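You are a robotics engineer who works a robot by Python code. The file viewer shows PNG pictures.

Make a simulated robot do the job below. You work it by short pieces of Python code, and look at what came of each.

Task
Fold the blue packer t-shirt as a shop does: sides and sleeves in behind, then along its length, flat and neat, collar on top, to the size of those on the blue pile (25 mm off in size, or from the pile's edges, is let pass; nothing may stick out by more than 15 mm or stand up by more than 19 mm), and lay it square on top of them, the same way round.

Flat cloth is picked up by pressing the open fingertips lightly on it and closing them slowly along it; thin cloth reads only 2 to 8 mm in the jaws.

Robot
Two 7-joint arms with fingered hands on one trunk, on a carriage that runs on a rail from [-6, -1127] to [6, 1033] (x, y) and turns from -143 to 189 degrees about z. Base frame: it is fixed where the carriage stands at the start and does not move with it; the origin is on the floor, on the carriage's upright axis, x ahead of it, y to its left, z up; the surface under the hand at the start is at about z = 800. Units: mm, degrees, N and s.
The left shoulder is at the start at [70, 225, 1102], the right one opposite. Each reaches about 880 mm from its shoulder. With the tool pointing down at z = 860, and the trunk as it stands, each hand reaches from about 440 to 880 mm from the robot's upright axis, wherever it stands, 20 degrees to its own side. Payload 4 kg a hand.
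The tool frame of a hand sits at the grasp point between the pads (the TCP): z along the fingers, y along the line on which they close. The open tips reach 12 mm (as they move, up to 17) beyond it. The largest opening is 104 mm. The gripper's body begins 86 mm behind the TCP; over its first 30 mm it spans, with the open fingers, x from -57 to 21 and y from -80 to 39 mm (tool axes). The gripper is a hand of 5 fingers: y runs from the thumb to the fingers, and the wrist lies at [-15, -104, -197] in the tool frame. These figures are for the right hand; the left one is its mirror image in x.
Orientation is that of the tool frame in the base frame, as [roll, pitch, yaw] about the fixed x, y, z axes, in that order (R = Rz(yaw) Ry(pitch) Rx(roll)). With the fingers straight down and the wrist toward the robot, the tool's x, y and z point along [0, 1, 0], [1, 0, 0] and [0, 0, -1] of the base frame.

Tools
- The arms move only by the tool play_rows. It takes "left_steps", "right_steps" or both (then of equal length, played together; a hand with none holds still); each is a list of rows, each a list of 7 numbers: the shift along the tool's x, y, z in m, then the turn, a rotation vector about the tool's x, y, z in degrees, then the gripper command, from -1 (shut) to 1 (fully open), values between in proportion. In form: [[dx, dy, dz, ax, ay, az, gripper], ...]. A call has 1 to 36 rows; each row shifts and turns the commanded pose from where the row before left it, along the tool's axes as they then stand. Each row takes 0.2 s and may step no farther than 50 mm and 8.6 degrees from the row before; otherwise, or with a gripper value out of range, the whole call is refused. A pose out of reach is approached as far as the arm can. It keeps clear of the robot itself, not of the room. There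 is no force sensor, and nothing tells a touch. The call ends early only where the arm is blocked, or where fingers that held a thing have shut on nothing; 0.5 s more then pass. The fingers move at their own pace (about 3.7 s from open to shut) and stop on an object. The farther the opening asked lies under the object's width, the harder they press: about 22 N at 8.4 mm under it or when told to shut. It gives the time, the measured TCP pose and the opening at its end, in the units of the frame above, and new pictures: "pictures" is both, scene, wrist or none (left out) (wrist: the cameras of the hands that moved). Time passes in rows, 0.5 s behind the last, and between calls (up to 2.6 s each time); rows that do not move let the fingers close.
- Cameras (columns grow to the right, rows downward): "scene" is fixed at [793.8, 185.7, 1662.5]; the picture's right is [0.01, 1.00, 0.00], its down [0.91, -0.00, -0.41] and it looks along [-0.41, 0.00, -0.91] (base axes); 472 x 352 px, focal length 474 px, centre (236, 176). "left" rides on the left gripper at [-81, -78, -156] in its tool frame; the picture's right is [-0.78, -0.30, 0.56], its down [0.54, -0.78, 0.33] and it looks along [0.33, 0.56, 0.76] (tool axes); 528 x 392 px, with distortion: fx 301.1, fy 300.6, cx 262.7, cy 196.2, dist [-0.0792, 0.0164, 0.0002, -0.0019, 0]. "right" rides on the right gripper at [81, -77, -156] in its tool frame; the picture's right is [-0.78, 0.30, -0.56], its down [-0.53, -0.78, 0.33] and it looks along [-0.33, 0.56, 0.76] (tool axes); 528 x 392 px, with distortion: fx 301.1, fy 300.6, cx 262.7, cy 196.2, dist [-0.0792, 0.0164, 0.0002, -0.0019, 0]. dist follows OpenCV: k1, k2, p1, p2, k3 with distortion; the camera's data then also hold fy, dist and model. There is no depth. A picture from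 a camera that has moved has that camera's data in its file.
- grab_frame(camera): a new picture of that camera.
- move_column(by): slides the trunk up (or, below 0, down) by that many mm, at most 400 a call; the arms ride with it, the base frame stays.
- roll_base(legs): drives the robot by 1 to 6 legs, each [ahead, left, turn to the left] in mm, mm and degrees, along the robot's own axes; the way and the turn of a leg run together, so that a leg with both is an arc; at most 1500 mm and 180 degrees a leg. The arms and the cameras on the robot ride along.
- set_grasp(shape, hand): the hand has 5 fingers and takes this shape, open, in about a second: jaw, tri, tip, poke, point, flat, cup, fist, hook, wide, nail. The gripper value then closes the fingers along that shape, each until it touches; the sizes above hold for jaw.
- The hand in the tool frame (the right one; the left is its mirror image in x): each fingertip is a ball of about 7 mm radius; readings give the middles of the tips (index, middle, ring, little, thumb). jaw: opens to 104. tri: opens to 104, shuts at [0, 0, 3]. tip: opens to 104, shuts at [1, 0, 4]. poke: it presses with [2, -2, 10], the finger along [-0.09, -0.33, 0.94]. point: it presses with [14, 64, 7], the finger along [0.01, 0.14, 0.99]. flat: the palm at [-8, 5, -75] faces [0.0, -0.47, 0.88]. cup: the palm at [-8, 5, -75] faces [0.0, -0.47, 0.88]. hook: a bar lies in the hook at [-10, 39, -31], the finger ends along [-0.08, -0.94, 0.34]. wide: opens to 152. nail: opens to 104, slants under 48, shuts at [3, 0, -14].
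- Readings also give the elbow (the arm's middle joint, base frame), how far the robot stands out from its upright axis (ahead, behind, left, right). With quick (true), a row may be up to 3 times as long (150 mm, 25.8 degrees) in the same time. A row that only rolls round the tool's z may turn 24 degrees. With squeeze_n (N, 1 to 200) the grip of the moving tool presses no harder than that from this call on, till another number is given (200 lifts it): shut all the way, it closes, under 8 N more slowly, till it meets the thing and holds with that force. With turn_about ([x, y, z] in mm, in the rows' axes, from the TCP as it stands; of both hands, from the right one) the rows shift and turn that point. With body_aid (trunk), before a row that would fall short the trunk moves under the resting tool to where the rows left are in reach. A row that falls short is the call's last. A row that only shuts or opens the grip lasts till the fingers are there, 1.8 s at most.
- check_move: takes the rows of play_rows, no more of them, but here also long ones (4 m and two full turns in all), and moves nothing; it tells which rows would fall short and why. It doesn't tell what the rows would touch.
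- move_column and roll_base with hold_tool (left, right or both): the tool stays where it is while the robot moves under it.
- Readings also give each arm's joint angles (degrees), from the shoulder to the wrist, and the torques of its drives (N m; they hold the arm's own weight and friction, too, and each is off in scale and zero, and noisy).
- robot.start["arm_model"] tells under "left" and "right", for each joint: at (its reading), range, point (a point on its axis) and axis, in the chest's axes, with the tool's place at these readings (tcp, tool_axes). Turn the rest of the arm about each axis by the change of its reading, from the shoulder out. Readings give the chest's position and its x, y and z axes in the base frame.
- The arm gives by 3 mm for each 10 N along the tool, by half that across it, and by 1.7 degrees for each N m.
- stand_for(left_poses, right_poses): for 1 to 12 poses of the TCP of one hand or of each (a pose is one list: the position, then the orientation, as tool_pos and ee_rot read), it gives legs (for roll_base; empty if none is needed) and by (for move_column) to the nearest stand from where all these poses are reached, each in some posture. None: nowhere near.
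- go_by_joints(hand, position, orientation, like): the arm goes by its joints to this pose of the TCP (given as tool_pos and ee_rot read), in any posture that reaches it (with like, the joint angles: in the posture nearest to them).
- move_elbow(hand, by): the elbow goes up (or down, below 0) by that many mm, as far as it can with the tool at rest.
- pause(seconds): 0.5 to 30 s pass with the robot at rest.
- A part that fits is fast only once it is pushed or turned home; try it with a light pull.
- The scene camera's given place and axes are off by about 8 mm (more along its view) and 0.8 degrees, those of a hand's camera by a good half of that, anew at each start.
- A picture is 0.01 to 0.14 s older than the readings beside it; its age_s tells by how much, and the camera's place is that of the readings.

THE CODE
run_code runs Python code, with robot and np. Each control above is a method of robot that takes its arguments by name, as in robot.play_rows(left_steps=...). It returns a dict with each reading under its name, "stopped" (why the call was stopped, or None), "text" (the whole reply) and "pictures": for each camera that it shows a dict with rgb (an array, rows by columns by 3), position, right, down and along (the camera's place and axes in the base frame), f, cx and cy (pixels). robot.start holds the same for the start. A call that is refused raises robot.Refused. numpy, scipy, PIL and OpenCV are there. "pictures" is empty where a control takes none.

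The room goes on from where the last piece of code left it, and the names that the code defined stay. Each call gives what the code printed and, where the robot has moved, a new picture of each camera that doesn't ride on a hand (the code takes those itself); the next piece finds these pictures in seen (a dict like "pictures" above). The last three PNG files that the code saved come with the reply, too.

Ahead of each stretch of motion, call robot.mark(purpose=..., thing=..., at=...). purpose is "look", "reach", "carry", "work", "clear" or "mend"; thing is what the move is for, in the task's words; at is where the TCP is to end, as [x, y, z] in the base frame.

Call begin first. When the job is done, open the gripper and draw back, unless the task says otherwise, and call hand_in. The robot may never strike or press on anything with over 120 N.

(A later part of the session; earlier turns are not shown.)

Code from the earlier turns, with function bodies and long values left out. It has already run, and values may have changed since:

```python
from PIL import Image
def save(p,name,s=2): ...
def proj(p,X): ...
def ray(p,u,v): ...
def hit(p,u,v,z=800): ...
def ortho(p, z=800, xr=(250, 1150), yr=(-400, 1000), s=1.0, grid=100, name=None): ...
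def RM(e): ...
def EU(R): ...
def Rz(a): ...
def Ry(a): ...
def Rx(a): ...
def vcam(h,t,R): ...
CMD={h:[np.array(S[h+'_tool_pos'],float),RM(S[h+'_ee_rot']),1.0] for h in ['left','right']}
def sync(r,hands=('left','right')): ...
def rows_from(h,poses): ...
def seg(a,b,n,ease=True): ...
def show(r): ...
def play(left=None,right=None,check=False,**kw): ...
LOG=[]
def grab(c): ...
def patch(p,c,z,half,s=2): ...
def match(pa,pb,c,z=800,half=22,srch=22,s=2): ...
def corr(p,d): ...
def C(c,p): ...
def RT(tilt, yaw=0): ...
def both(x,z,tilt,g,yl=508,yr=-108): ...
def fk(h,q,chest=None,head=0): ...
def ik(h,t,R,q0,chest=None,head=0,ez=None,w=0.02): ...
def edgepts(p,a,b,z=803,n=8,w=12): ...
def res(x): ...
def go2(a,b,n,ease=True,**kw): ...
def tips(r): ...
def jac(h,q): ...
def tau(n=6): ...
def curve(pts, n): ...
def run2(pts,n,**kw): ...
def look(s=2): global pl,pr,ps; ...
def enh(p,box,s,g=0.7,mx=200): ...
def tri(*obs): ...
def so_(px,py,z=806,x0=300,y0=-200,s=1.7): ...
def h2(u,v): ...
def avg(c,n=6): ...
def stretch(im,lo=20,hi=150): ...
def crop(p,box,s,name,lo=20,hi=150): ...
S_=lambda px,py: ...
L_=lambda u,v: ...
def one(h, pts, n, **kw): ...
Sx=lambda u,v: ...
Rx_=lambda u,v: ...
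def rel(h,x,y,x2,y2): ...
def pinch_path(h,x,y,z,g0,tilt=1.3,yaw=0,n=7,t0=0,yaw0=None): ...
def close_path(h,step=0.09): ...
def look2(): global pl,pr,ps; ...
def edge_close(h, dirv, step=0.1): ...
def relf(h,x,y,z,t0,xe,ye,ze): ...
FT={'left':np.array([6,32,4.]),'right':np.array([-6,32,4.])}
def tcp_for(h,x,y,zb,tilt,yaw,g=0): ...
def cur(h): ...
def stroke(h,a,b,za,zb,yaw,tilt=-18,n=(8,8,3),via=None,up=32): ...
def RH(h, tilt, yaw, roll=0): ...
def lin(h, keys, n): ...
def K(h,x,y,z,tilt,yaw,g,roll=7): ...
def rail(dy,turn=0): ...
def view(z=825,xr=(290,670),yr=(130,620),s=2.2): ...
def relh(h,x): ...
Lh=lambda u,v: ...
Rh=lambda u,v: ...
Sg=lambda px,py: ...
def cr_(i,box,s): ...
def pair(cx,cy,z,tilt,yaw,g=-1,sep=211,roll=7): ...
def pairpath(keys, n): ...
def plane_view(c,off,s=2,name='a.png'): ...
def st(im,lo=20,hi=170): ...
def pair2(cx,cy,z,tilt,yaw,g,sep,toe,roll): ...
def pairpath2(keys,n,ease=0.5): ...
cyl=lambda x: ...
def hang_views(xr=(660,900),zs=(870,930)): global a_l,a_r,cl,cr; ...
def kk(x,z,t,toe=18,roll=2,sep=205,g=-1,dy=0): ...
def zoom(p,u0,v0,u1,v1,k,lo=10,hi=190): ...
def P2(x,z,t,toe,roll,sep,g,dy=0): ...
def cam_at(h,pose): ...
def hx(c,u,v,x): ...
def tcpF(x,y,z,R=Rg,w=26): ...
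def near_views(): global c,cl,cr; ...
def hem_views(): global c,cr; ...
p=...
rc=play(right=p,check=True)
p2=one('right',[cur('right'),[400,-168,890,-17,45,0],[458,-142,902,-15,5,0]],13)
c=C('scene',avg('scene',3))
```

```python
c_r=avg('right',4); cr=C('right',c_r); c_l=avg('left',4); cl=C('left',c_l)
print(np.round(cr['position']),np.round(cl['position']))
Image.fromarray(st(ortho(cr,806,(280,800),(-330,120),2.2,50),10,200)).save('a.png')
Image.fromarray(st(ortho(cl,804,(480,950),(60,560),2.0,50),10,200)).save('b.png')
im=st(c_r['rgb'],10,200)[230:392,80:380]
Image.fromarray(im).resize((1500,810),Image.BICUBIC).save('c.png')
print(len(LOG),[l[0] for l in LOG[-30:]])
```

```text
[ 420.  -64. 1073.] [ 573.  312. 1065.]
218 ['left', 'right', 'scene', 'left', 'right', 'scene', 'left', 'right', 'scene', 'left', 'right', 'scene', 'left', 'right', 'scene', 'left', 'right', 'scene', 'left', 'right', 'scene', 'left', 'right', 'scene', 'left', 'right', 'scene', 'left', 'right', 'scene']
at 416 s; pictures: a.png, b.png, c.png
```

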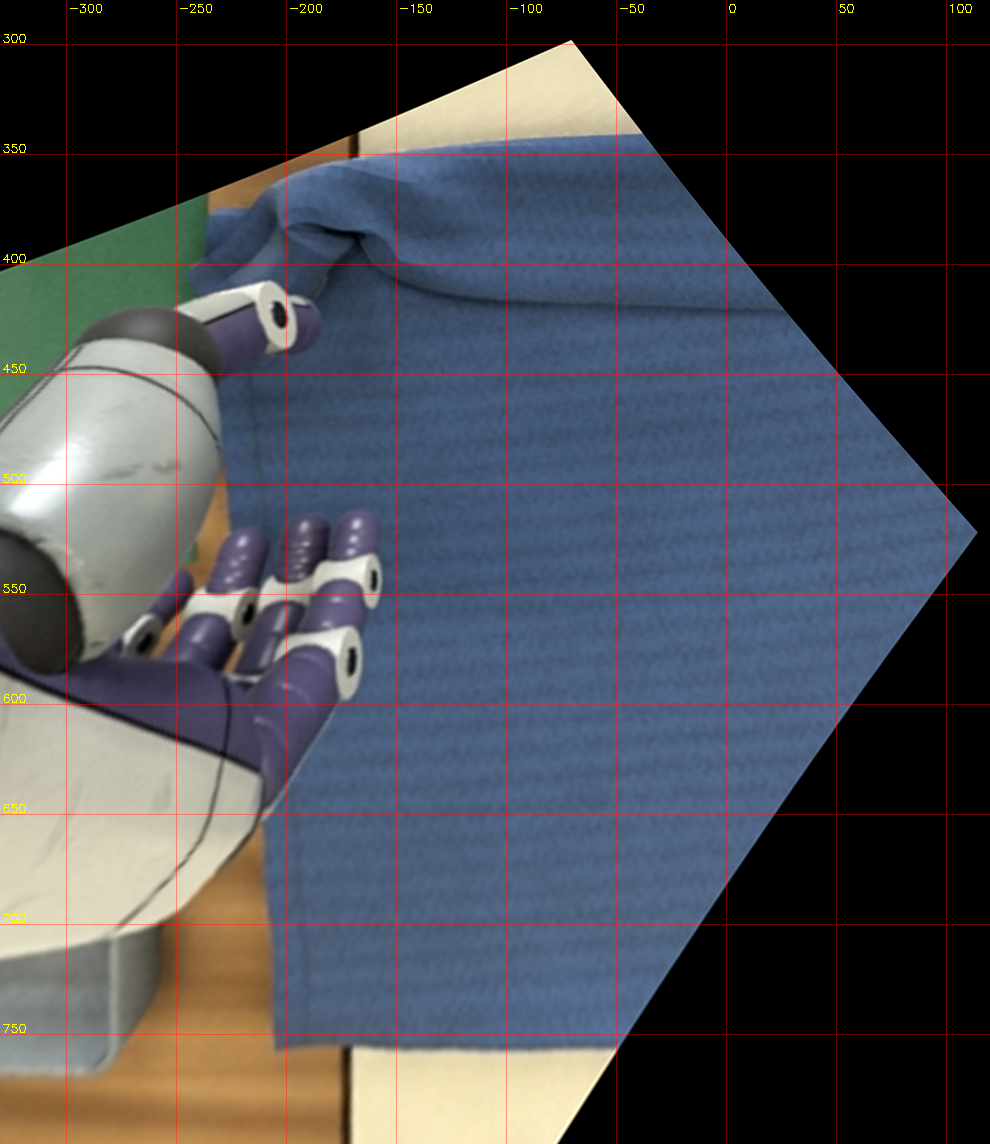

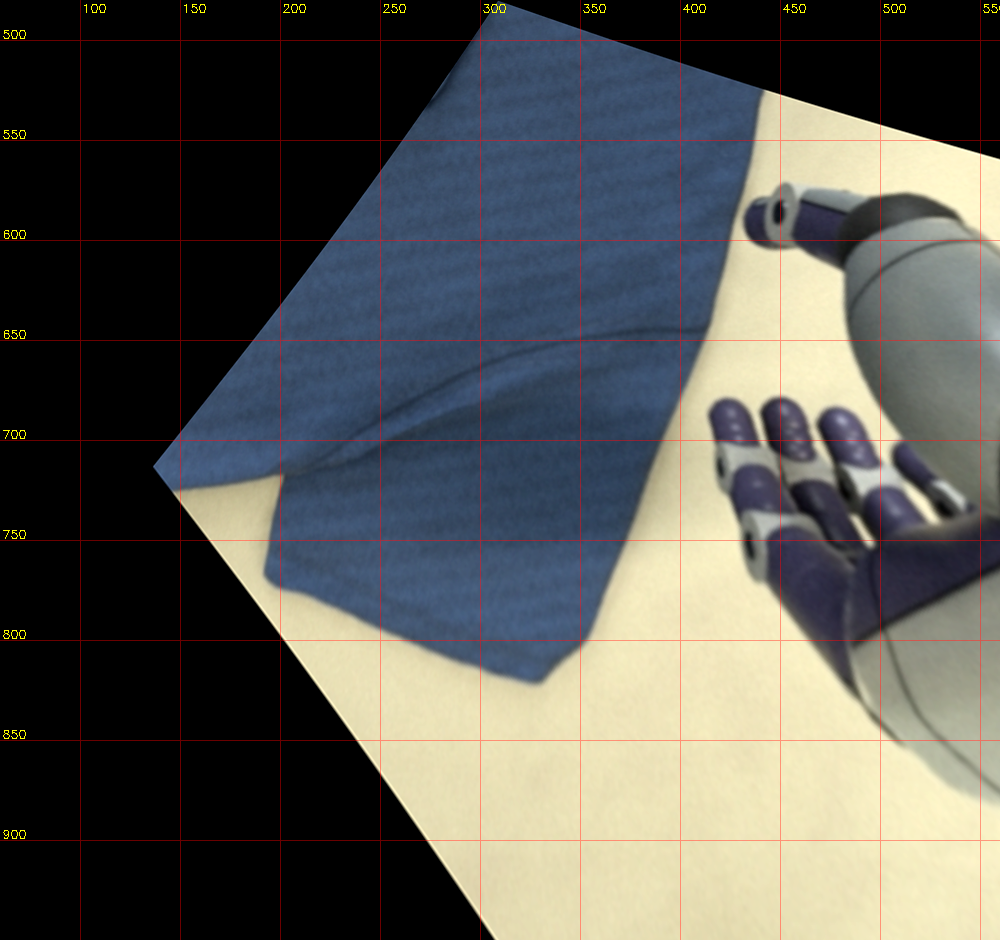

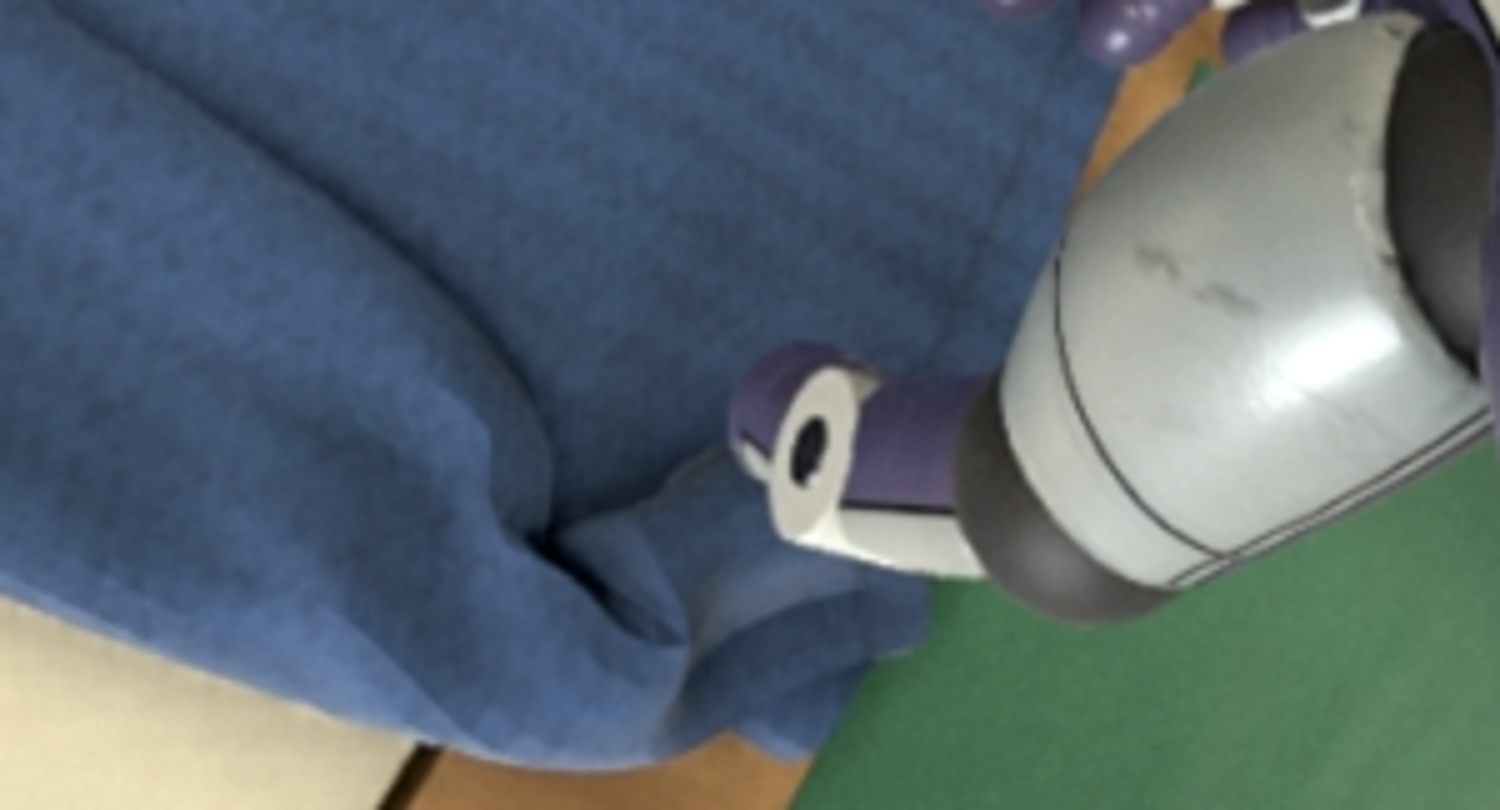

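```python
robot.mark(purpose='mend',thing='bunched hem corner of the blue t-shirt',at=[385,-285,905])
p=one('right',[cur('right'),[385,-285,905,-18,-5,0]],9)
r=play(right=p)
c_r=avg('right',4); cr=C('right',c_r); c_s=avg('scene',4); c=C('scene',c_s)
print(np.round(cr['position']))
Image.fromarray(np.hstack([st(ortho(cc,812,(320,520),(-270,-70),3.6,25),10,190) for cc in (cr,c)])).save('a.png')
Image.fromarray(st(c_r['rgb'],10,200)).resize((1584,1176),Image.BICUBIC).save('b.png')
```

```text
t 418.3 stopped None
left [619.6, 393.8, 898.9] [-170.1, 0.1, 89.7] w 51.3 cmd [619.2 394.  896.5] q [44.5, 28.9, -67.7, 65.0, 36.0, -50.3, 43.2] tau [14.54, 4.11, 3.85, 1.98, -0.14, 0.44, -0.1] elb [292.0, 564.0, 1222.0]
right [385.2, -285.0, 905.2] [-162.1, -0.2, 84.7] w 51.5 cmd [ 385. -285.  905.] q [51.1, 76.1, -101.6, 91.2, 55.0, -25.7, 45.2] tau [7.62, 9.43, 4.61, 1.24, -0.22, 0.25, 0.08] elb [146.0, -359.0, 1369.0]
base [0.7, 191.0, -0.2] [1.3, 191.5, 1435.1]
[ 370. -203. 1078.]
at 418 s; pictures: scene, a.png, b.png
```

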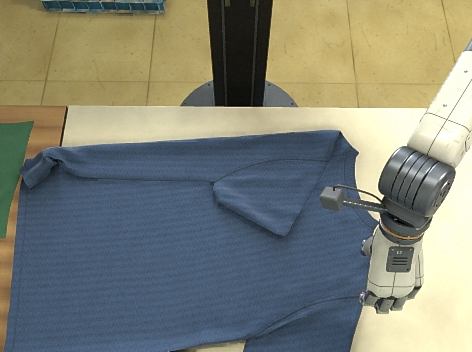

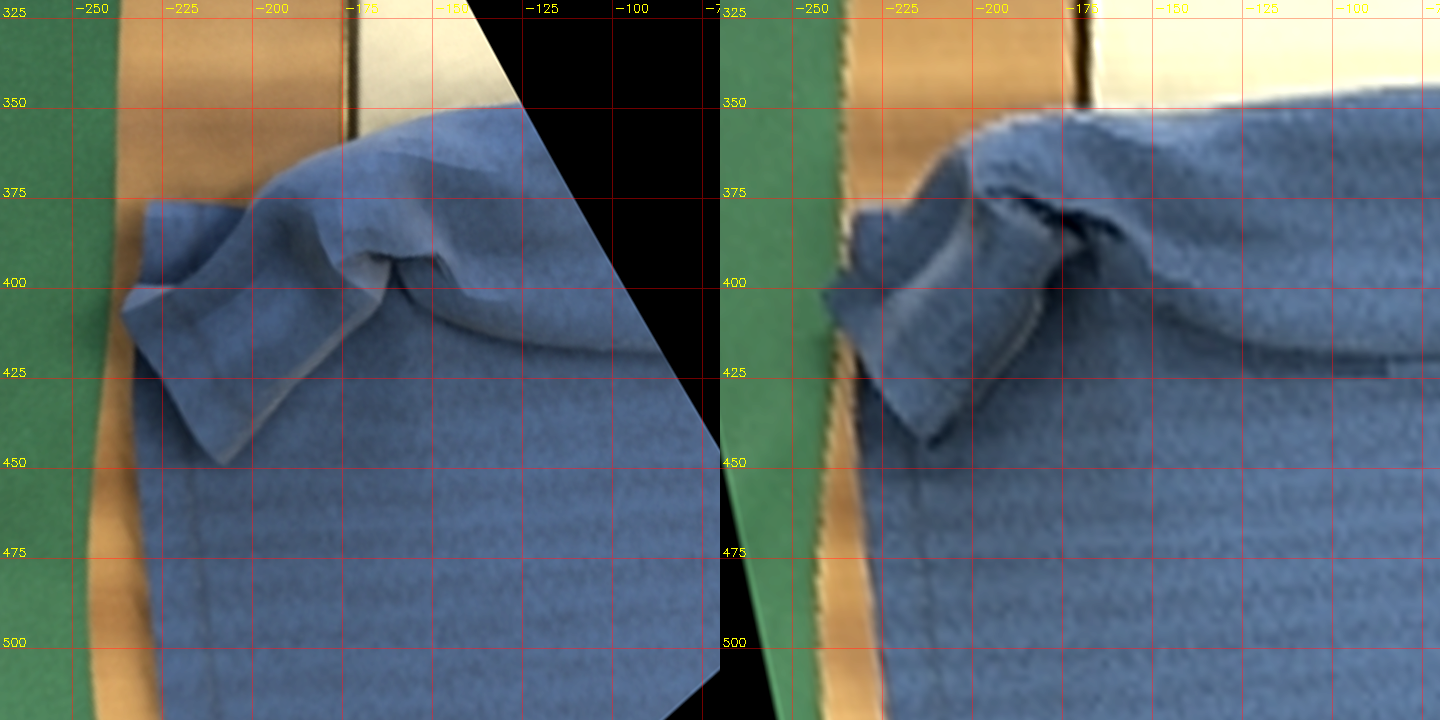

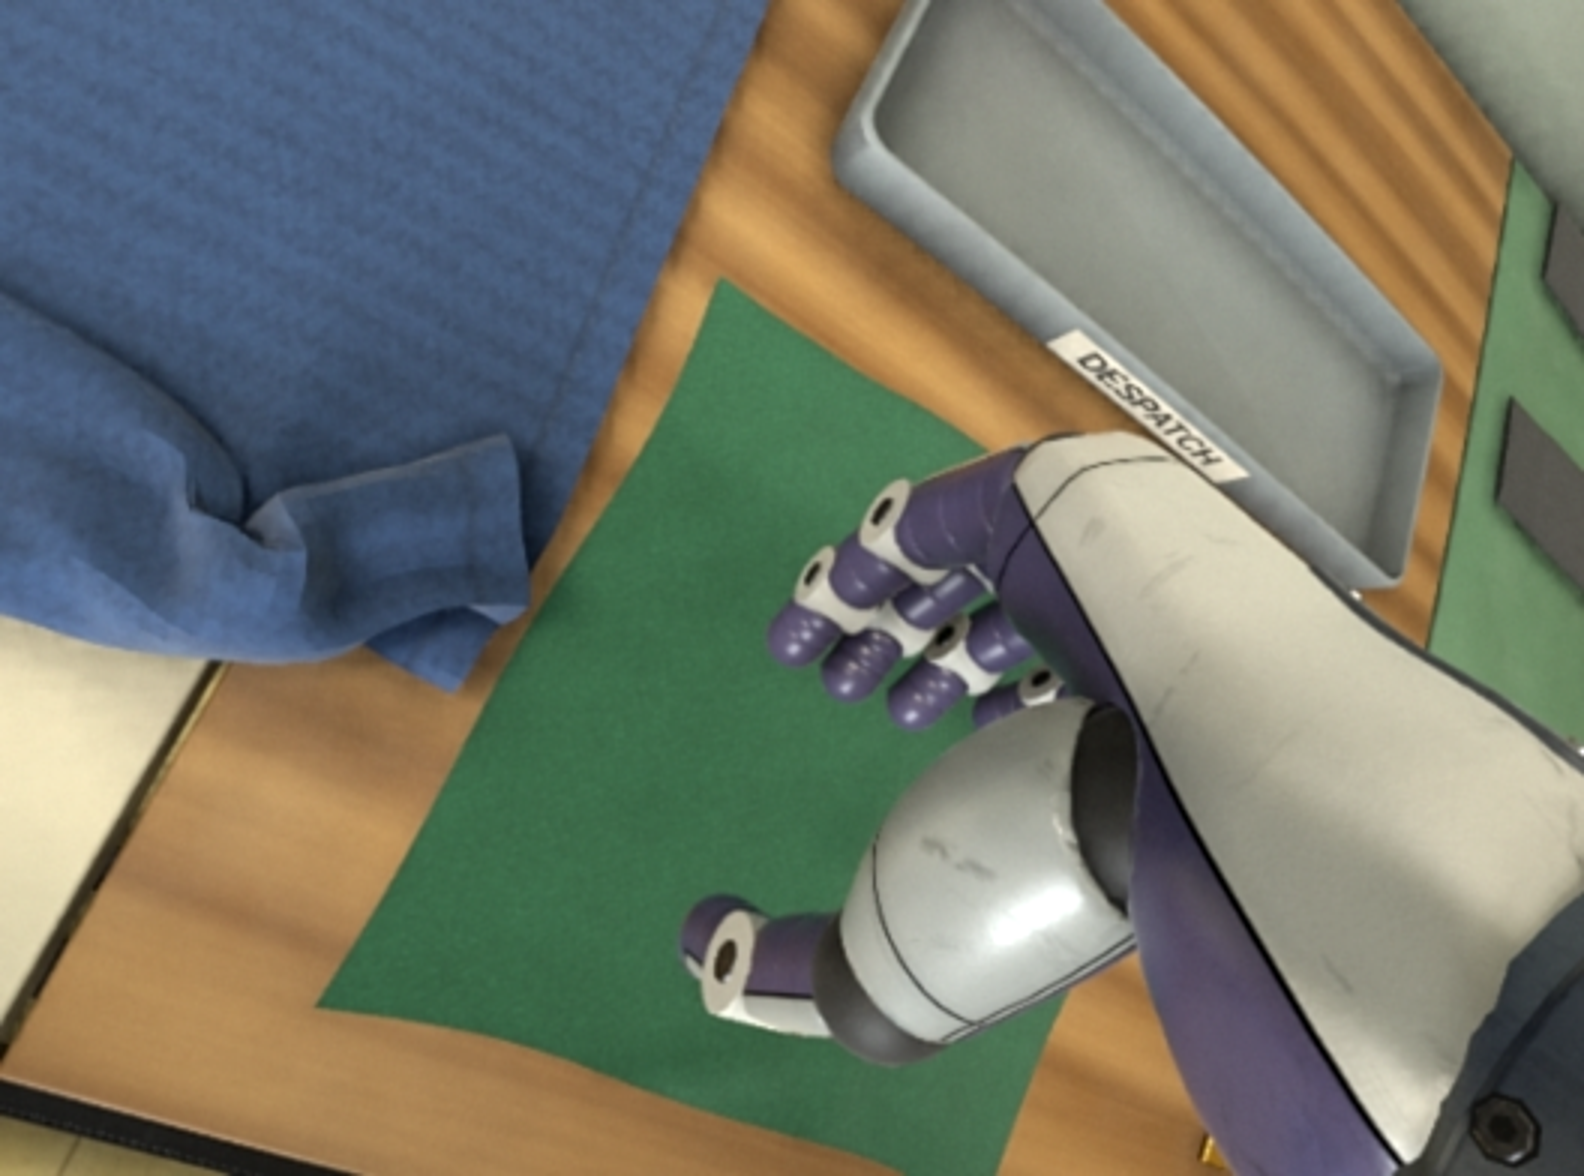

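```python
print(FT)
def P(o,s,u,v,z): return np.array([o[0]+v/s,o[1]+u/s,z])
def tri2(ca,pa,cb,pb):
    A=np.array(ca['position'],float);B=np.array(cb['position'],float); da=pa-A; db=pb-B
    t=np.linalg.lstsq(np.c_[da,-db],B-A,rcond=None)[0]; a=A+t[0]*da; b=B+t[1]*db
    return np.round((a+b)/2,1), round(np.linalg.norm(a-b),1)
for n,a,b in [('corner',(224,465),(926-720,450)),('hemkink',(121,310),(820-720,292)),('bodycorner',(147,201),(852-720,213)),('tableseam',(350,140),(1082-720,105))]:
    print(n,tri2(cr,P((320,-270),3.6,*a,812),c,P((320,-270),3.6,*b,812)))
Image.fromarray(st(c_r['rgb'],10,190)[110:250,20:210]).resize((1520,1120),Image.BICUBIC).save('b.png')
Image.fromarray(st(c_s['rgb'],10,190)[130:205,5:110]).resize((1260,900),Image.BICUBIC).save('a.png')
```

```text
{'left': array([ 6., 32.,  4.]), 'right': array([-6., 32.,  4.])}
corner (array([ 447.5, -208.5,  819.3]), np.float64(1.9))
hemkink (array([ 405.3, -236.1,  822.2]), np.float64(2.2))
bodycorner (array([ 377.5, -231.3,  811.6]), np.float64(5.3))
tableseam (array([ 355.6, -170.2,  817.2]), np.float64(9.4))
at 418 s; pictures: b.png, a.png
```

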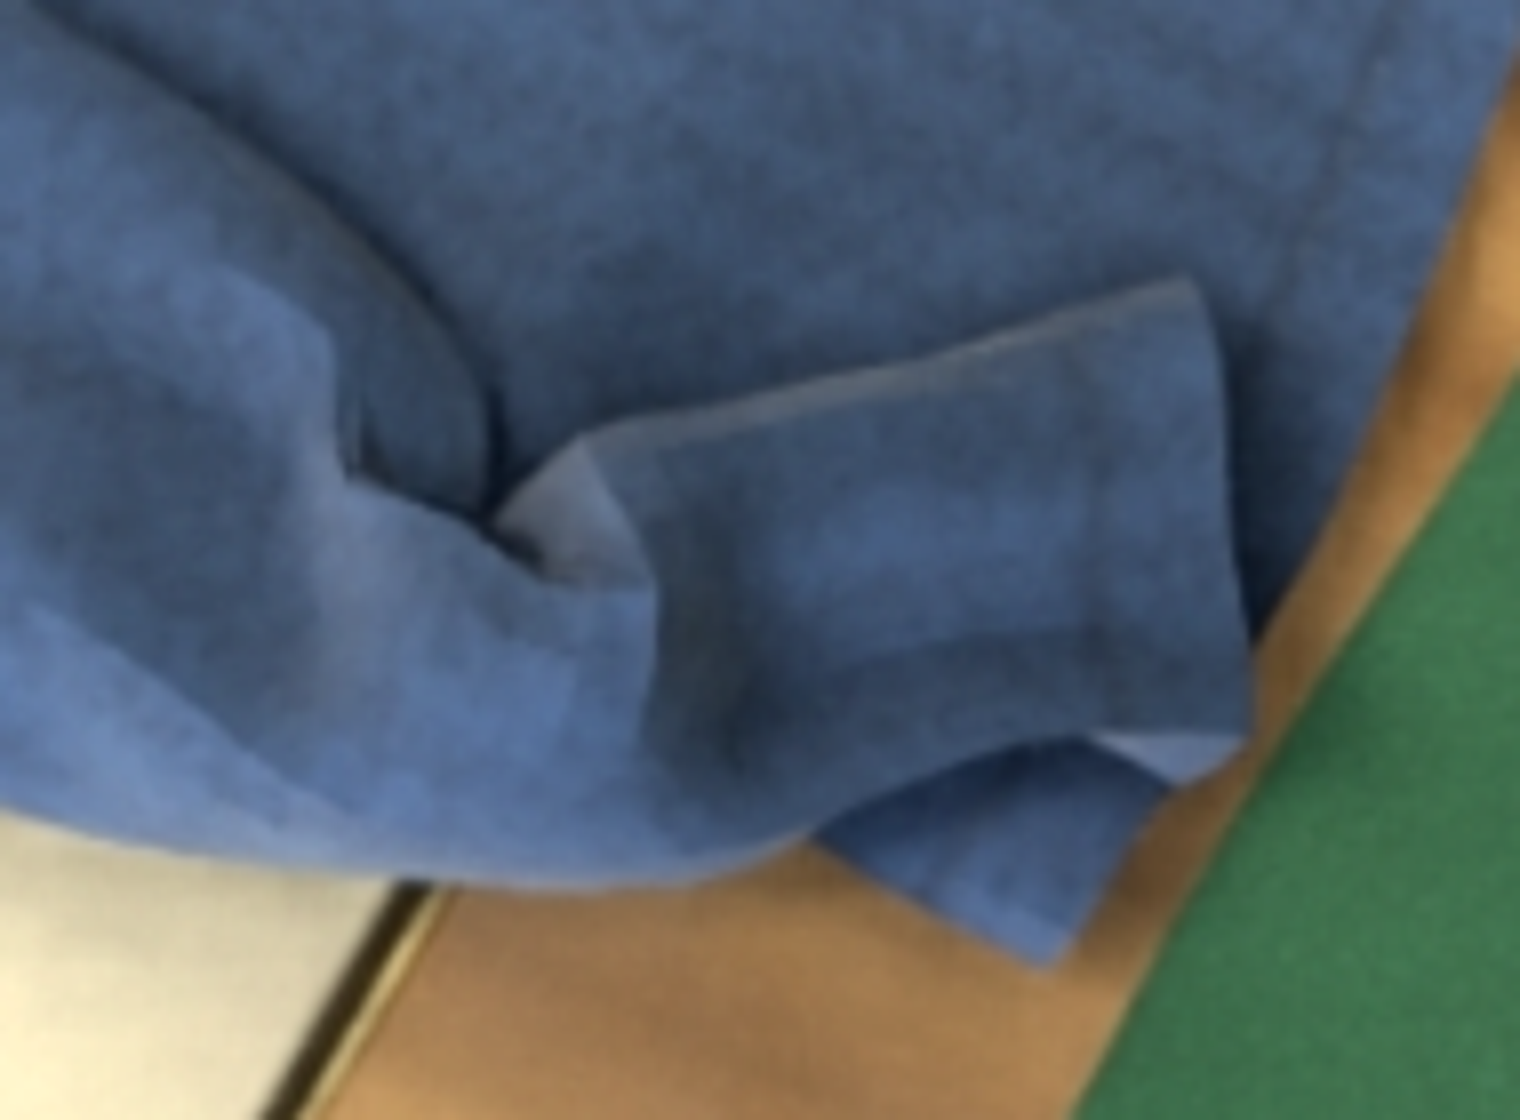

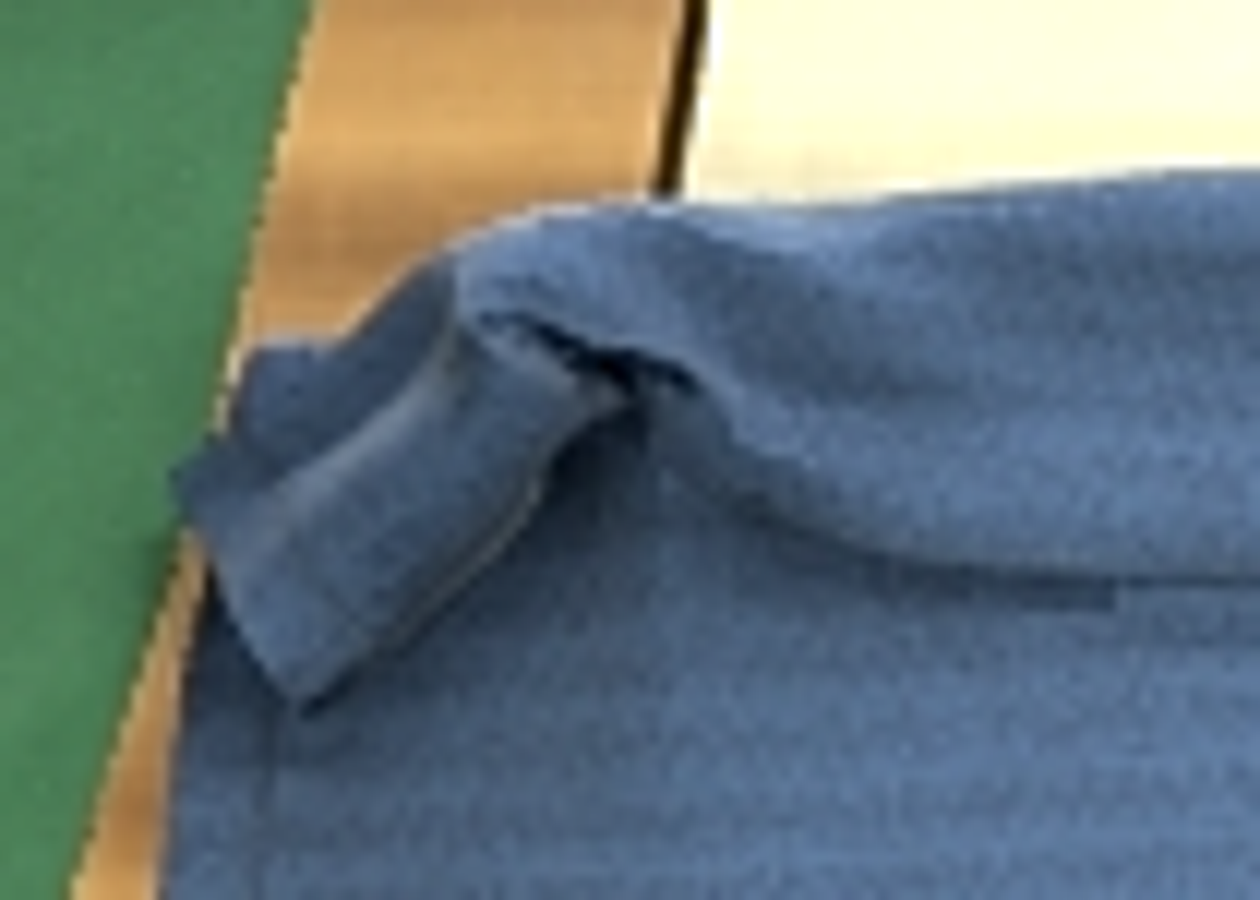

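```python
def tips(h,t,R,g):
    s=1 if h=='right' else -1; a=(g+1)/2
    O=np.array([[6,59,3],[-11,59,4],[-28,60,0],[-43,57,-19],[0,-60,2]],float); S=np.array([[6,7,4],[-11,7,4],[-27,8,0],[-42,10,-12],[0,-8,3]],float)
    T=S+(O-S)*a; T[:,0]*=s; return np.round(t+T@R.T,1)
print(tips('right',np.array([445,-204,834.]),RT(-30,-3),0))
print(tips('right',np.array([417,-203,827.]),RT(-30,-3),-1))
robot.mark(purpose='mend',thing='bunched hem corner of the blue t-shirt',at=[445,-204,834])
p=one('right',[cur('right'),[440,-215,885,-27,-3,0],[446,-204,856,-30,-3,0],[445,-204,834,-30,-3,0]],11)
r=play(right=p)
print({k:np.round(v,1) for k,v in r.items() if 'tip' in k and 'right' in k})
pr=avg('right',3); ps=grab('scene')
Image.fromarray(st(pr['rgb'],10,200)[130:392,100:450]).resize((1400,1048),Image.BICUBIC).save('b.png')
Image.fromarray(st(ps['rgb'],10,200)[120:230,0:130]).resize((1040,880),Image.BICUBIC).save('a.png')
```

```text
[[ 472.1 -199.4  814.5]
 [ 471.  -216.4  814. ]
 [ 473.  -233.   817. ]
 [ 479.5 -248.4  830.7]
 [ 414.3 -202.4  848.8]]
[[ 421.4 -197.2  820. ]
 [ 420.5 -214.2  820. ]
 [ 422.5 -230.3  823. ]
 [ 429.4 -245.7  832.4]
 [ 408.6 -202.6  828.4]]
t 421.0 stopped None
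left [619.7, 393.8, 898.8] [-170.1, 0.1, 89.7] w 51.3 cmd [619.2 394.  896.5] q [44.5, 28.9, -67.7, 65.2, 36.0, -50.5, 43.2] tau [14.35, 4.69, 3.8, 1.95, -0.12, 0.48, -0.13] elb [292.0, 564.0, 1221.0]
right [444.7, -203.7, 833.9] [-150.1, 0.1, 87.0] w 51.5 cmd [ 445. -204.  834.] q [53.1, 51.7, -103.5, 68.9, 74.5, -36.4, 31.7] tau [11.64, 5.89, 3.7, 0.92, -0.13, 0.19, -0.05] elb [248.0, -289.0, 1295.0]
base [0.7, 191.0, -0.2] [1.5, 191.6, 1434.2]
{'right_fingertips': array([[  6.1,  32.4,   4. ],
       [-10.8,  32.9,   4.5],
       [-27.9,  33. ,  -0.1],
       [-42.8,  36. , -11.7],
       [ -0.4, -34.3,   3.4]])}
at 421 s; pictures: scene, b.png, a.png
```

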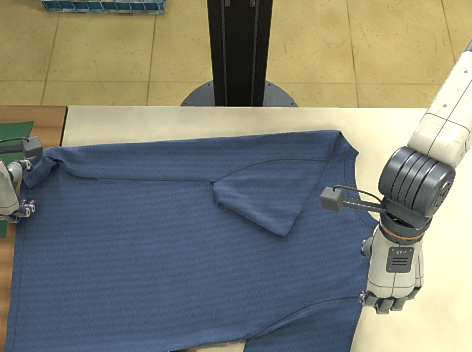

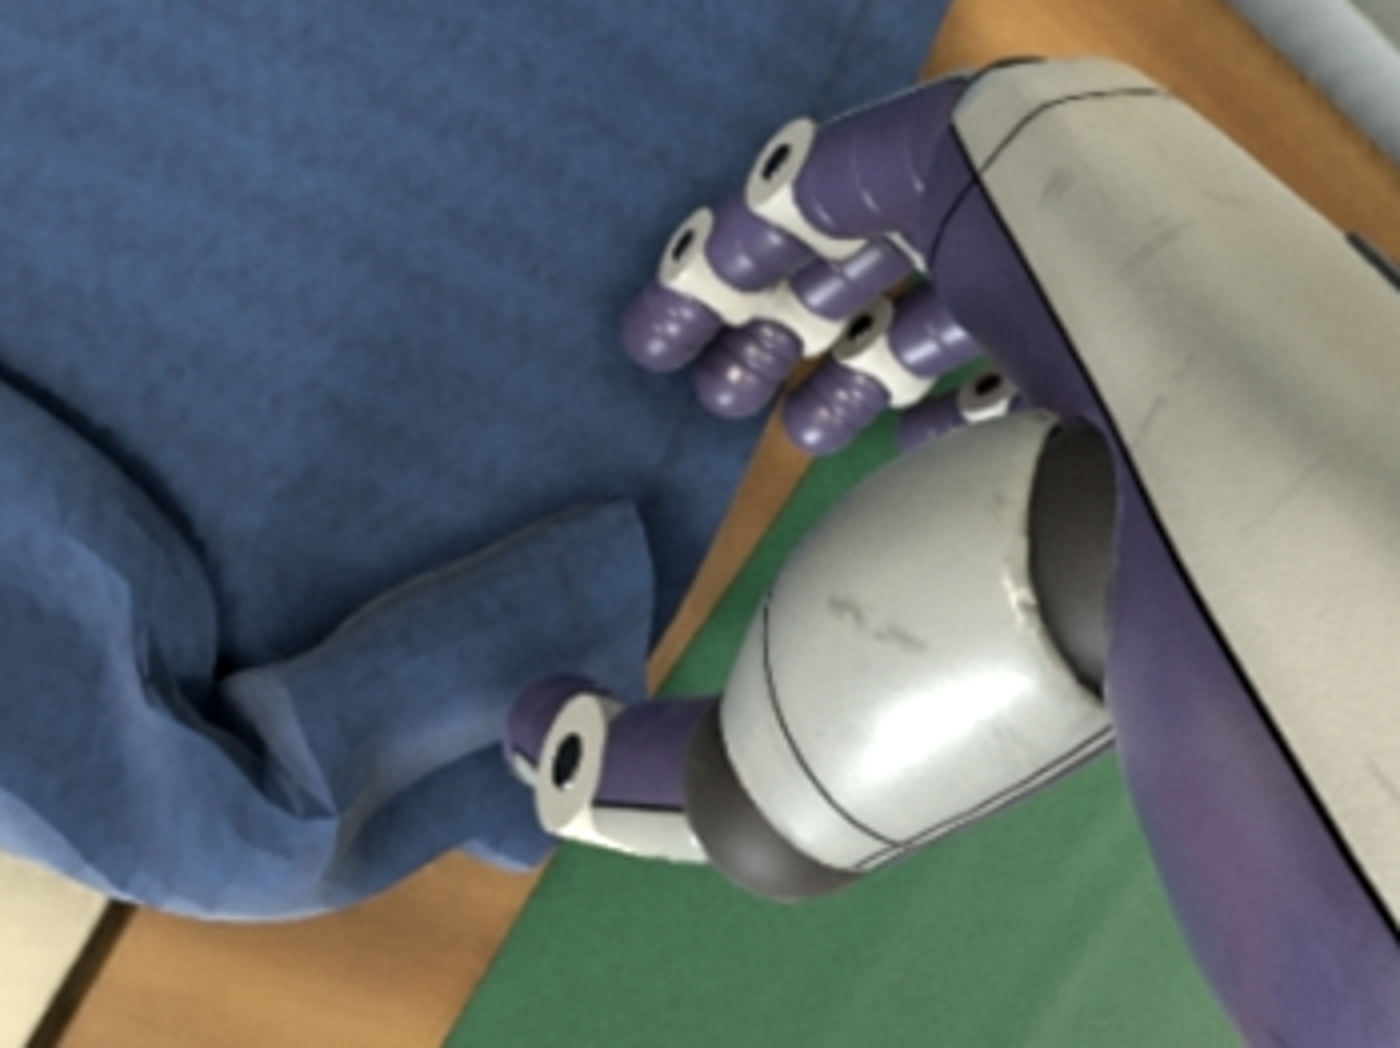

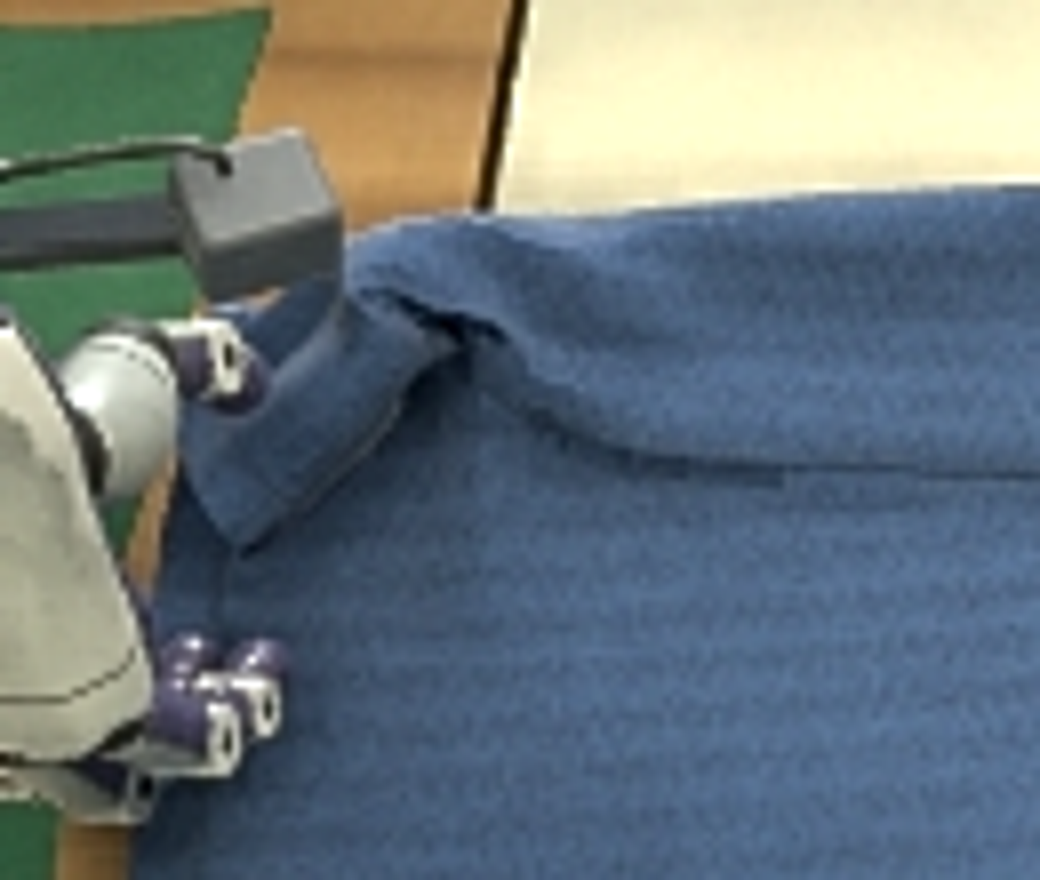

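```python
c2=C('right',pr)
print(tri((cr,20+1187/8-0.5,110+277/8-0.5),(c2,100+635/4-0.5,130+503/4-0.5)))
print(tri((c,5+302/12-0.5,130+708/12-0.5),(c2,100+635/4-0.5,130+503/4-0.5)))
print(tri((cr,20+1187/8-0.5,110+277/8-0.5),(c2,100+635/4-0.5,130+503/4-0.5),(c,5+302/12-0.5,130+708/12-0.5)))
T=tips('right',CMD['right'][0],CMD['right'][1],0); print(T, proj(c2,T), (proj(c2,T)-[100,130]+0.5)*4)
```

```text
(array([ 445.3, -207.7,  824.8]), np.float64(0.1))
(array([ 444.6, -211.1,  816.3]), np.float64(0.5))
(array([ 446. , -208.2,  822. ]), np.float64(1.2))
[[ 472.1 -199.4  814.5]
 [ 471.  -216.4  814. ]
 [ 473.  -233.   817. ]
 [ 479.5 -248.4  830.7]
 [ 414.3 -202.4  848.8]] [[262.79601053 211.88428209]
 [280.97210358 224.48630544]
 [301.89593285 233.37049636]
 [331.86637598 239.1035155 ]
 [237.5070057  310.10671833]] [[653.18404212 329.53712837]
 [725.88841431 379.94522176]
 [809.5837314  415.48198545]
 [929.46550392 438.41406198]
 [552.02802279 722.42687332]]
at 421 s; pictures: none, as the robot has not moved
```

```python
robot.mark(purpose='mend',thing='hem corner of the blue t-shirt',at=[415,-212,860])
R=RT(-30,-3)
gs=list(np.linspace(0,-1,11)[1:])+[-1,-1,-1]
p=[]
for i,v in enumerate(gs):
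    a=-(gs[i-1] if i>0 else 0)
    p.append((np.array([445-28*a,-204+1*a,834-11*min(a,0.7)+ (4*(a-0.7) if a>0.7 else 0)]),R,float(v)))
print(p[-1][0])
r=play(right=p)
pr=avg('right',2)
Image.fromarray(st(pr['rgb'],10,200)[130:392,100:450]).resize((1050,786),Image.BICUBIC).save('a.png')
```

```text
[ 417.  -203.   827.5]
t 424.3 stopped None
left [619.6, 393.8, 898.9] [-170.1, 0.1, 89.7] w 51.3 cmd [619.2 394.  896.5] q [44.5, 28.8, -67.7, 64.9, 36.0, -50.2, 43.2] tau [14.45, 4.25, 3.73, 1.98, -0.12, 0.45, -0.14] elb [292.0, 564.0, 1222.0]
right [416.7, -202.8, 826.7] [-150.2, 0.2, 87.1] w 3.5 cmd [ 417.  -203.   827.5] q [51.9, 53.9, -105.5, 73.1, 69.9, -34.0, 37.1] tau [12.47, 6.46, 4.01, 0.89, 0.0, 0.09, 0.03] elb [237.0, -297.0, 1298.0]
base [0.7, 191.0, -0.2] [1.4, 191.6, 1435.7]
at 424 s; pictures: scene, a.png
```

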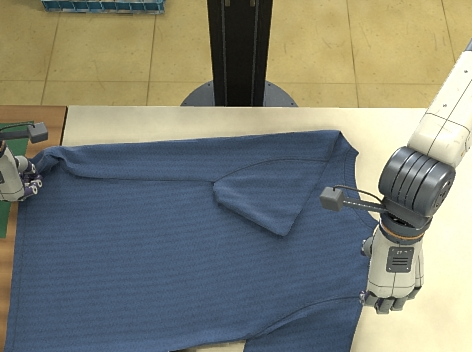

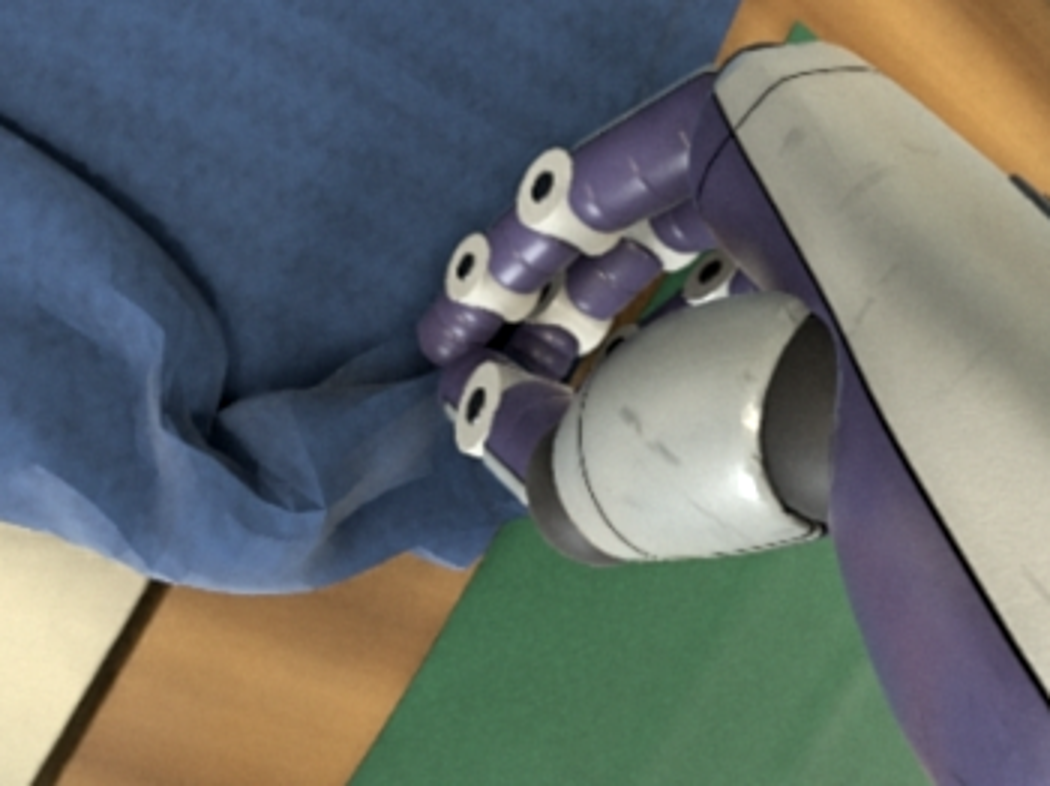

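```python
robot.mark(purpose='mend',thing='hem corner of the blue t-shirt',at=[412,-236,885])
p=one('right',[cur('right'),[418,-212,855,-28,-3,-1],[412,-236,885,-22,0,-1]],8)
r=play(right=p)
pr=avg('right',2); ps=avg('scene',2)
Image.fromarray(st(pr['rgb'],10,200)[100:392,0:420]).resize((1260,876),Image.BICUBIC).save('a.png')
Image.fromarray(st(ps['rgb'],10,200)[110:240,0:230]).resize((1380,780),Image.BICUBIC).save('b.png')
```

```text
t 426.4 stopped None
left [619.6, 393.8, 899.0] [-170.1, 0.1, 89.7] w 51.3 cmd [619.2 394.  896.5] q [44.5, 28.8, -67.7, 64.9, 36.0, -50.2, 43.2] tau [14.49, 4.4, 3.72, 1.98, -0.15, 0.42, -0.09] elb [292.0, 564.0, 1222.0]
right [411.7, -235.0, 884.5] [-157.8, 0.1, 89.8] w 3.0 cmd [ 412. -236.  885.] q [54.1, 66.7, -103.6, 87.0, 59.6, -31.4, 40.4] tau [10.21, 7.94, 4.94, 1.3, -0.05, 0.29, -0.01] elb [191.0, -338.0, 1342.0]
base [0.7, 191.0, -0.2] [1.3, 191.5, 1435.7]
at 427 s; pictures: scene, a.png, b.png
```

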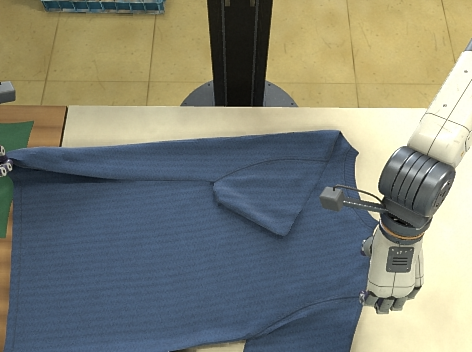

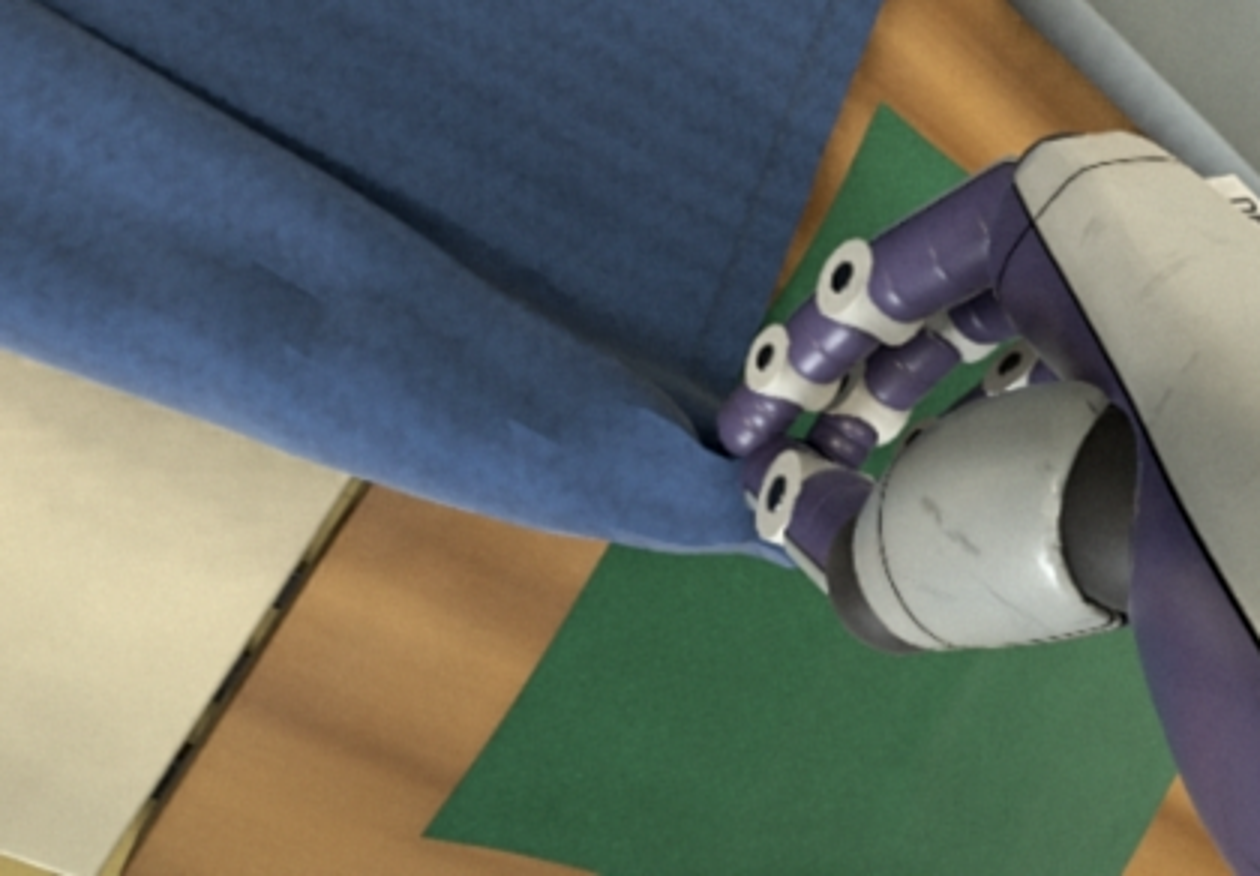

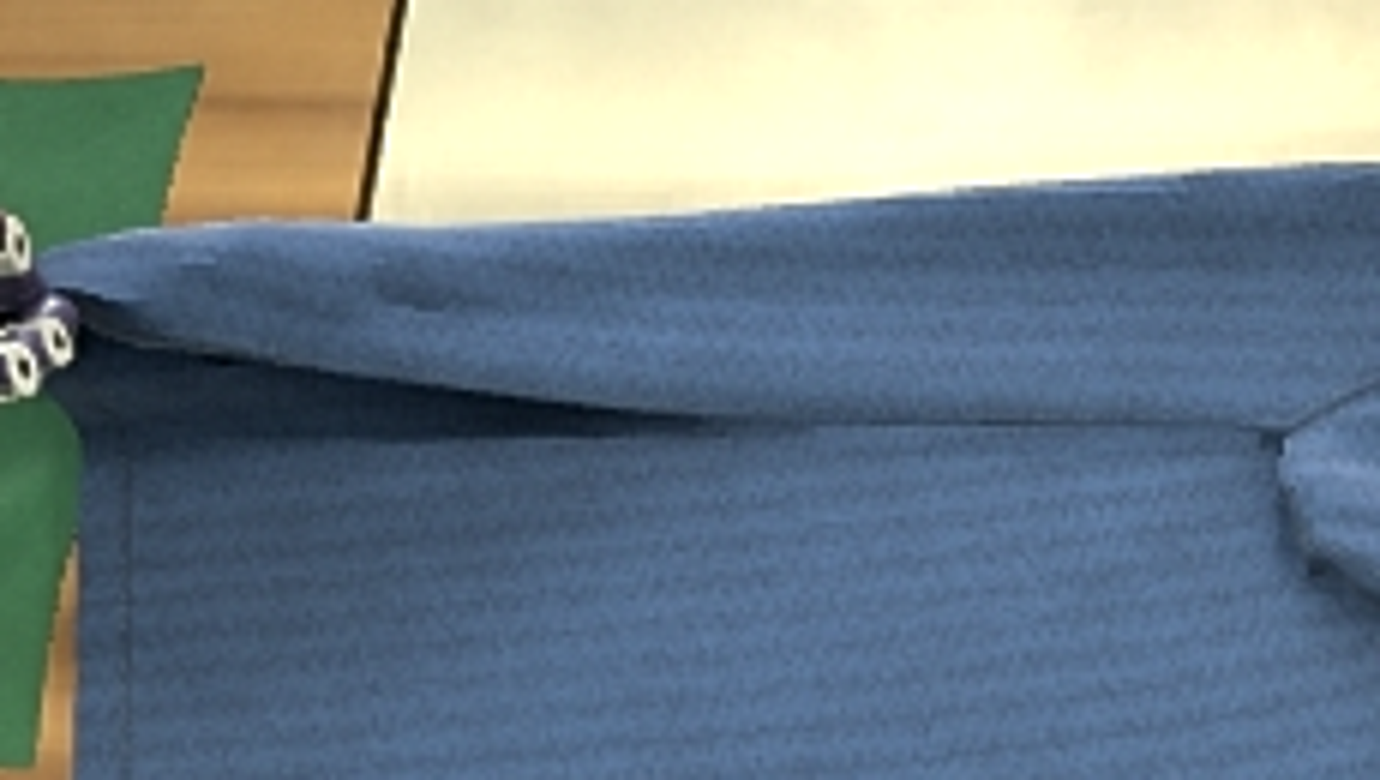

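```python
robot.mark(purpose='mend',thing='blue t-shirt, slid back onto its table',at=[490,475,823])
A=tcp_for('left',490,385,801,-18,0); B=tcp_for('left',518,478,801,-18,0)
pL=one('left',[cur('left'),tcp_for('left',495,385,835,-18,0),A],9)
r=play(left=pL)
pL=one('left',[A,B],10)
pR=one('right',[cur('right'),[398,-140,885,-22,0,-1]],10)
r=play(left=pL,right=pR)
look2(); c=C('scene',avg('scene',3))
Image.fromarray(st(ortho(c,803,(280,760),(-260,600),1.6,50),10,190)).save('s.png')
```

```text
t 429.2 stopped None
left [461.3, 379.5, 824.5] [-162.3, 0.0, 89.8] w 51.1 cmd [460.8 379.  821.7] q [29.8, 35.5, -70.7, 81.7, 26.6, -53.9, 56.7] tau [8.77, 6.75, 2.84, 2.13, -0.06, 0.16, -0.1] elb [221.0, 598.0, 1188.0]
right [411.5, -235.7, 884.7] [-157.8, 0.1, 89.8] w 3.0 cmd [ 412. -236.  885.] q [55.6, 66.6, -105.6, 87.1, 59.9, -30.9, 40.9] tau [9.71, 6.91, 4.47, 1.22, -0.18, 0.3, 0.02] elb [193.0, -338.0, 1344.0]
base [0.7, 191.0, -0.2] [0.9, 191.3, 1435.0]
t 431.8 stopped None
left [489.9, 472.4, 824.6] [-162.2, 0.0, 89.7] w 52.2 cmd [488.8 472.  821.7] q [32.7, 42.2, -70.5, 74.8, 38.5, -44.9, 44.6] tau [10.15, 10.19, 3.5, 1.01, -0.14, 0.25, -0.17] elb [221.0, 631.0, 1216.0]
right [397.7, -139.4, 884.6] [-157.7, 0.1, 89.8] w 3.0 cmd [ 398. -140.  885.] q [51.3, 61.7, -101.1, 98.0, 42.5, -41.7, 61.5] tau [9.57, 6.18, 4.18, 3.15, -0.18, 0.21, -0.02] elb [207.0, -324.0, 1320.0]
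base [0.7, 191.0, -0.2] [1.4, 191.4, 1434.5]
at 432 s; pictures: scene, h.png, s.png
```

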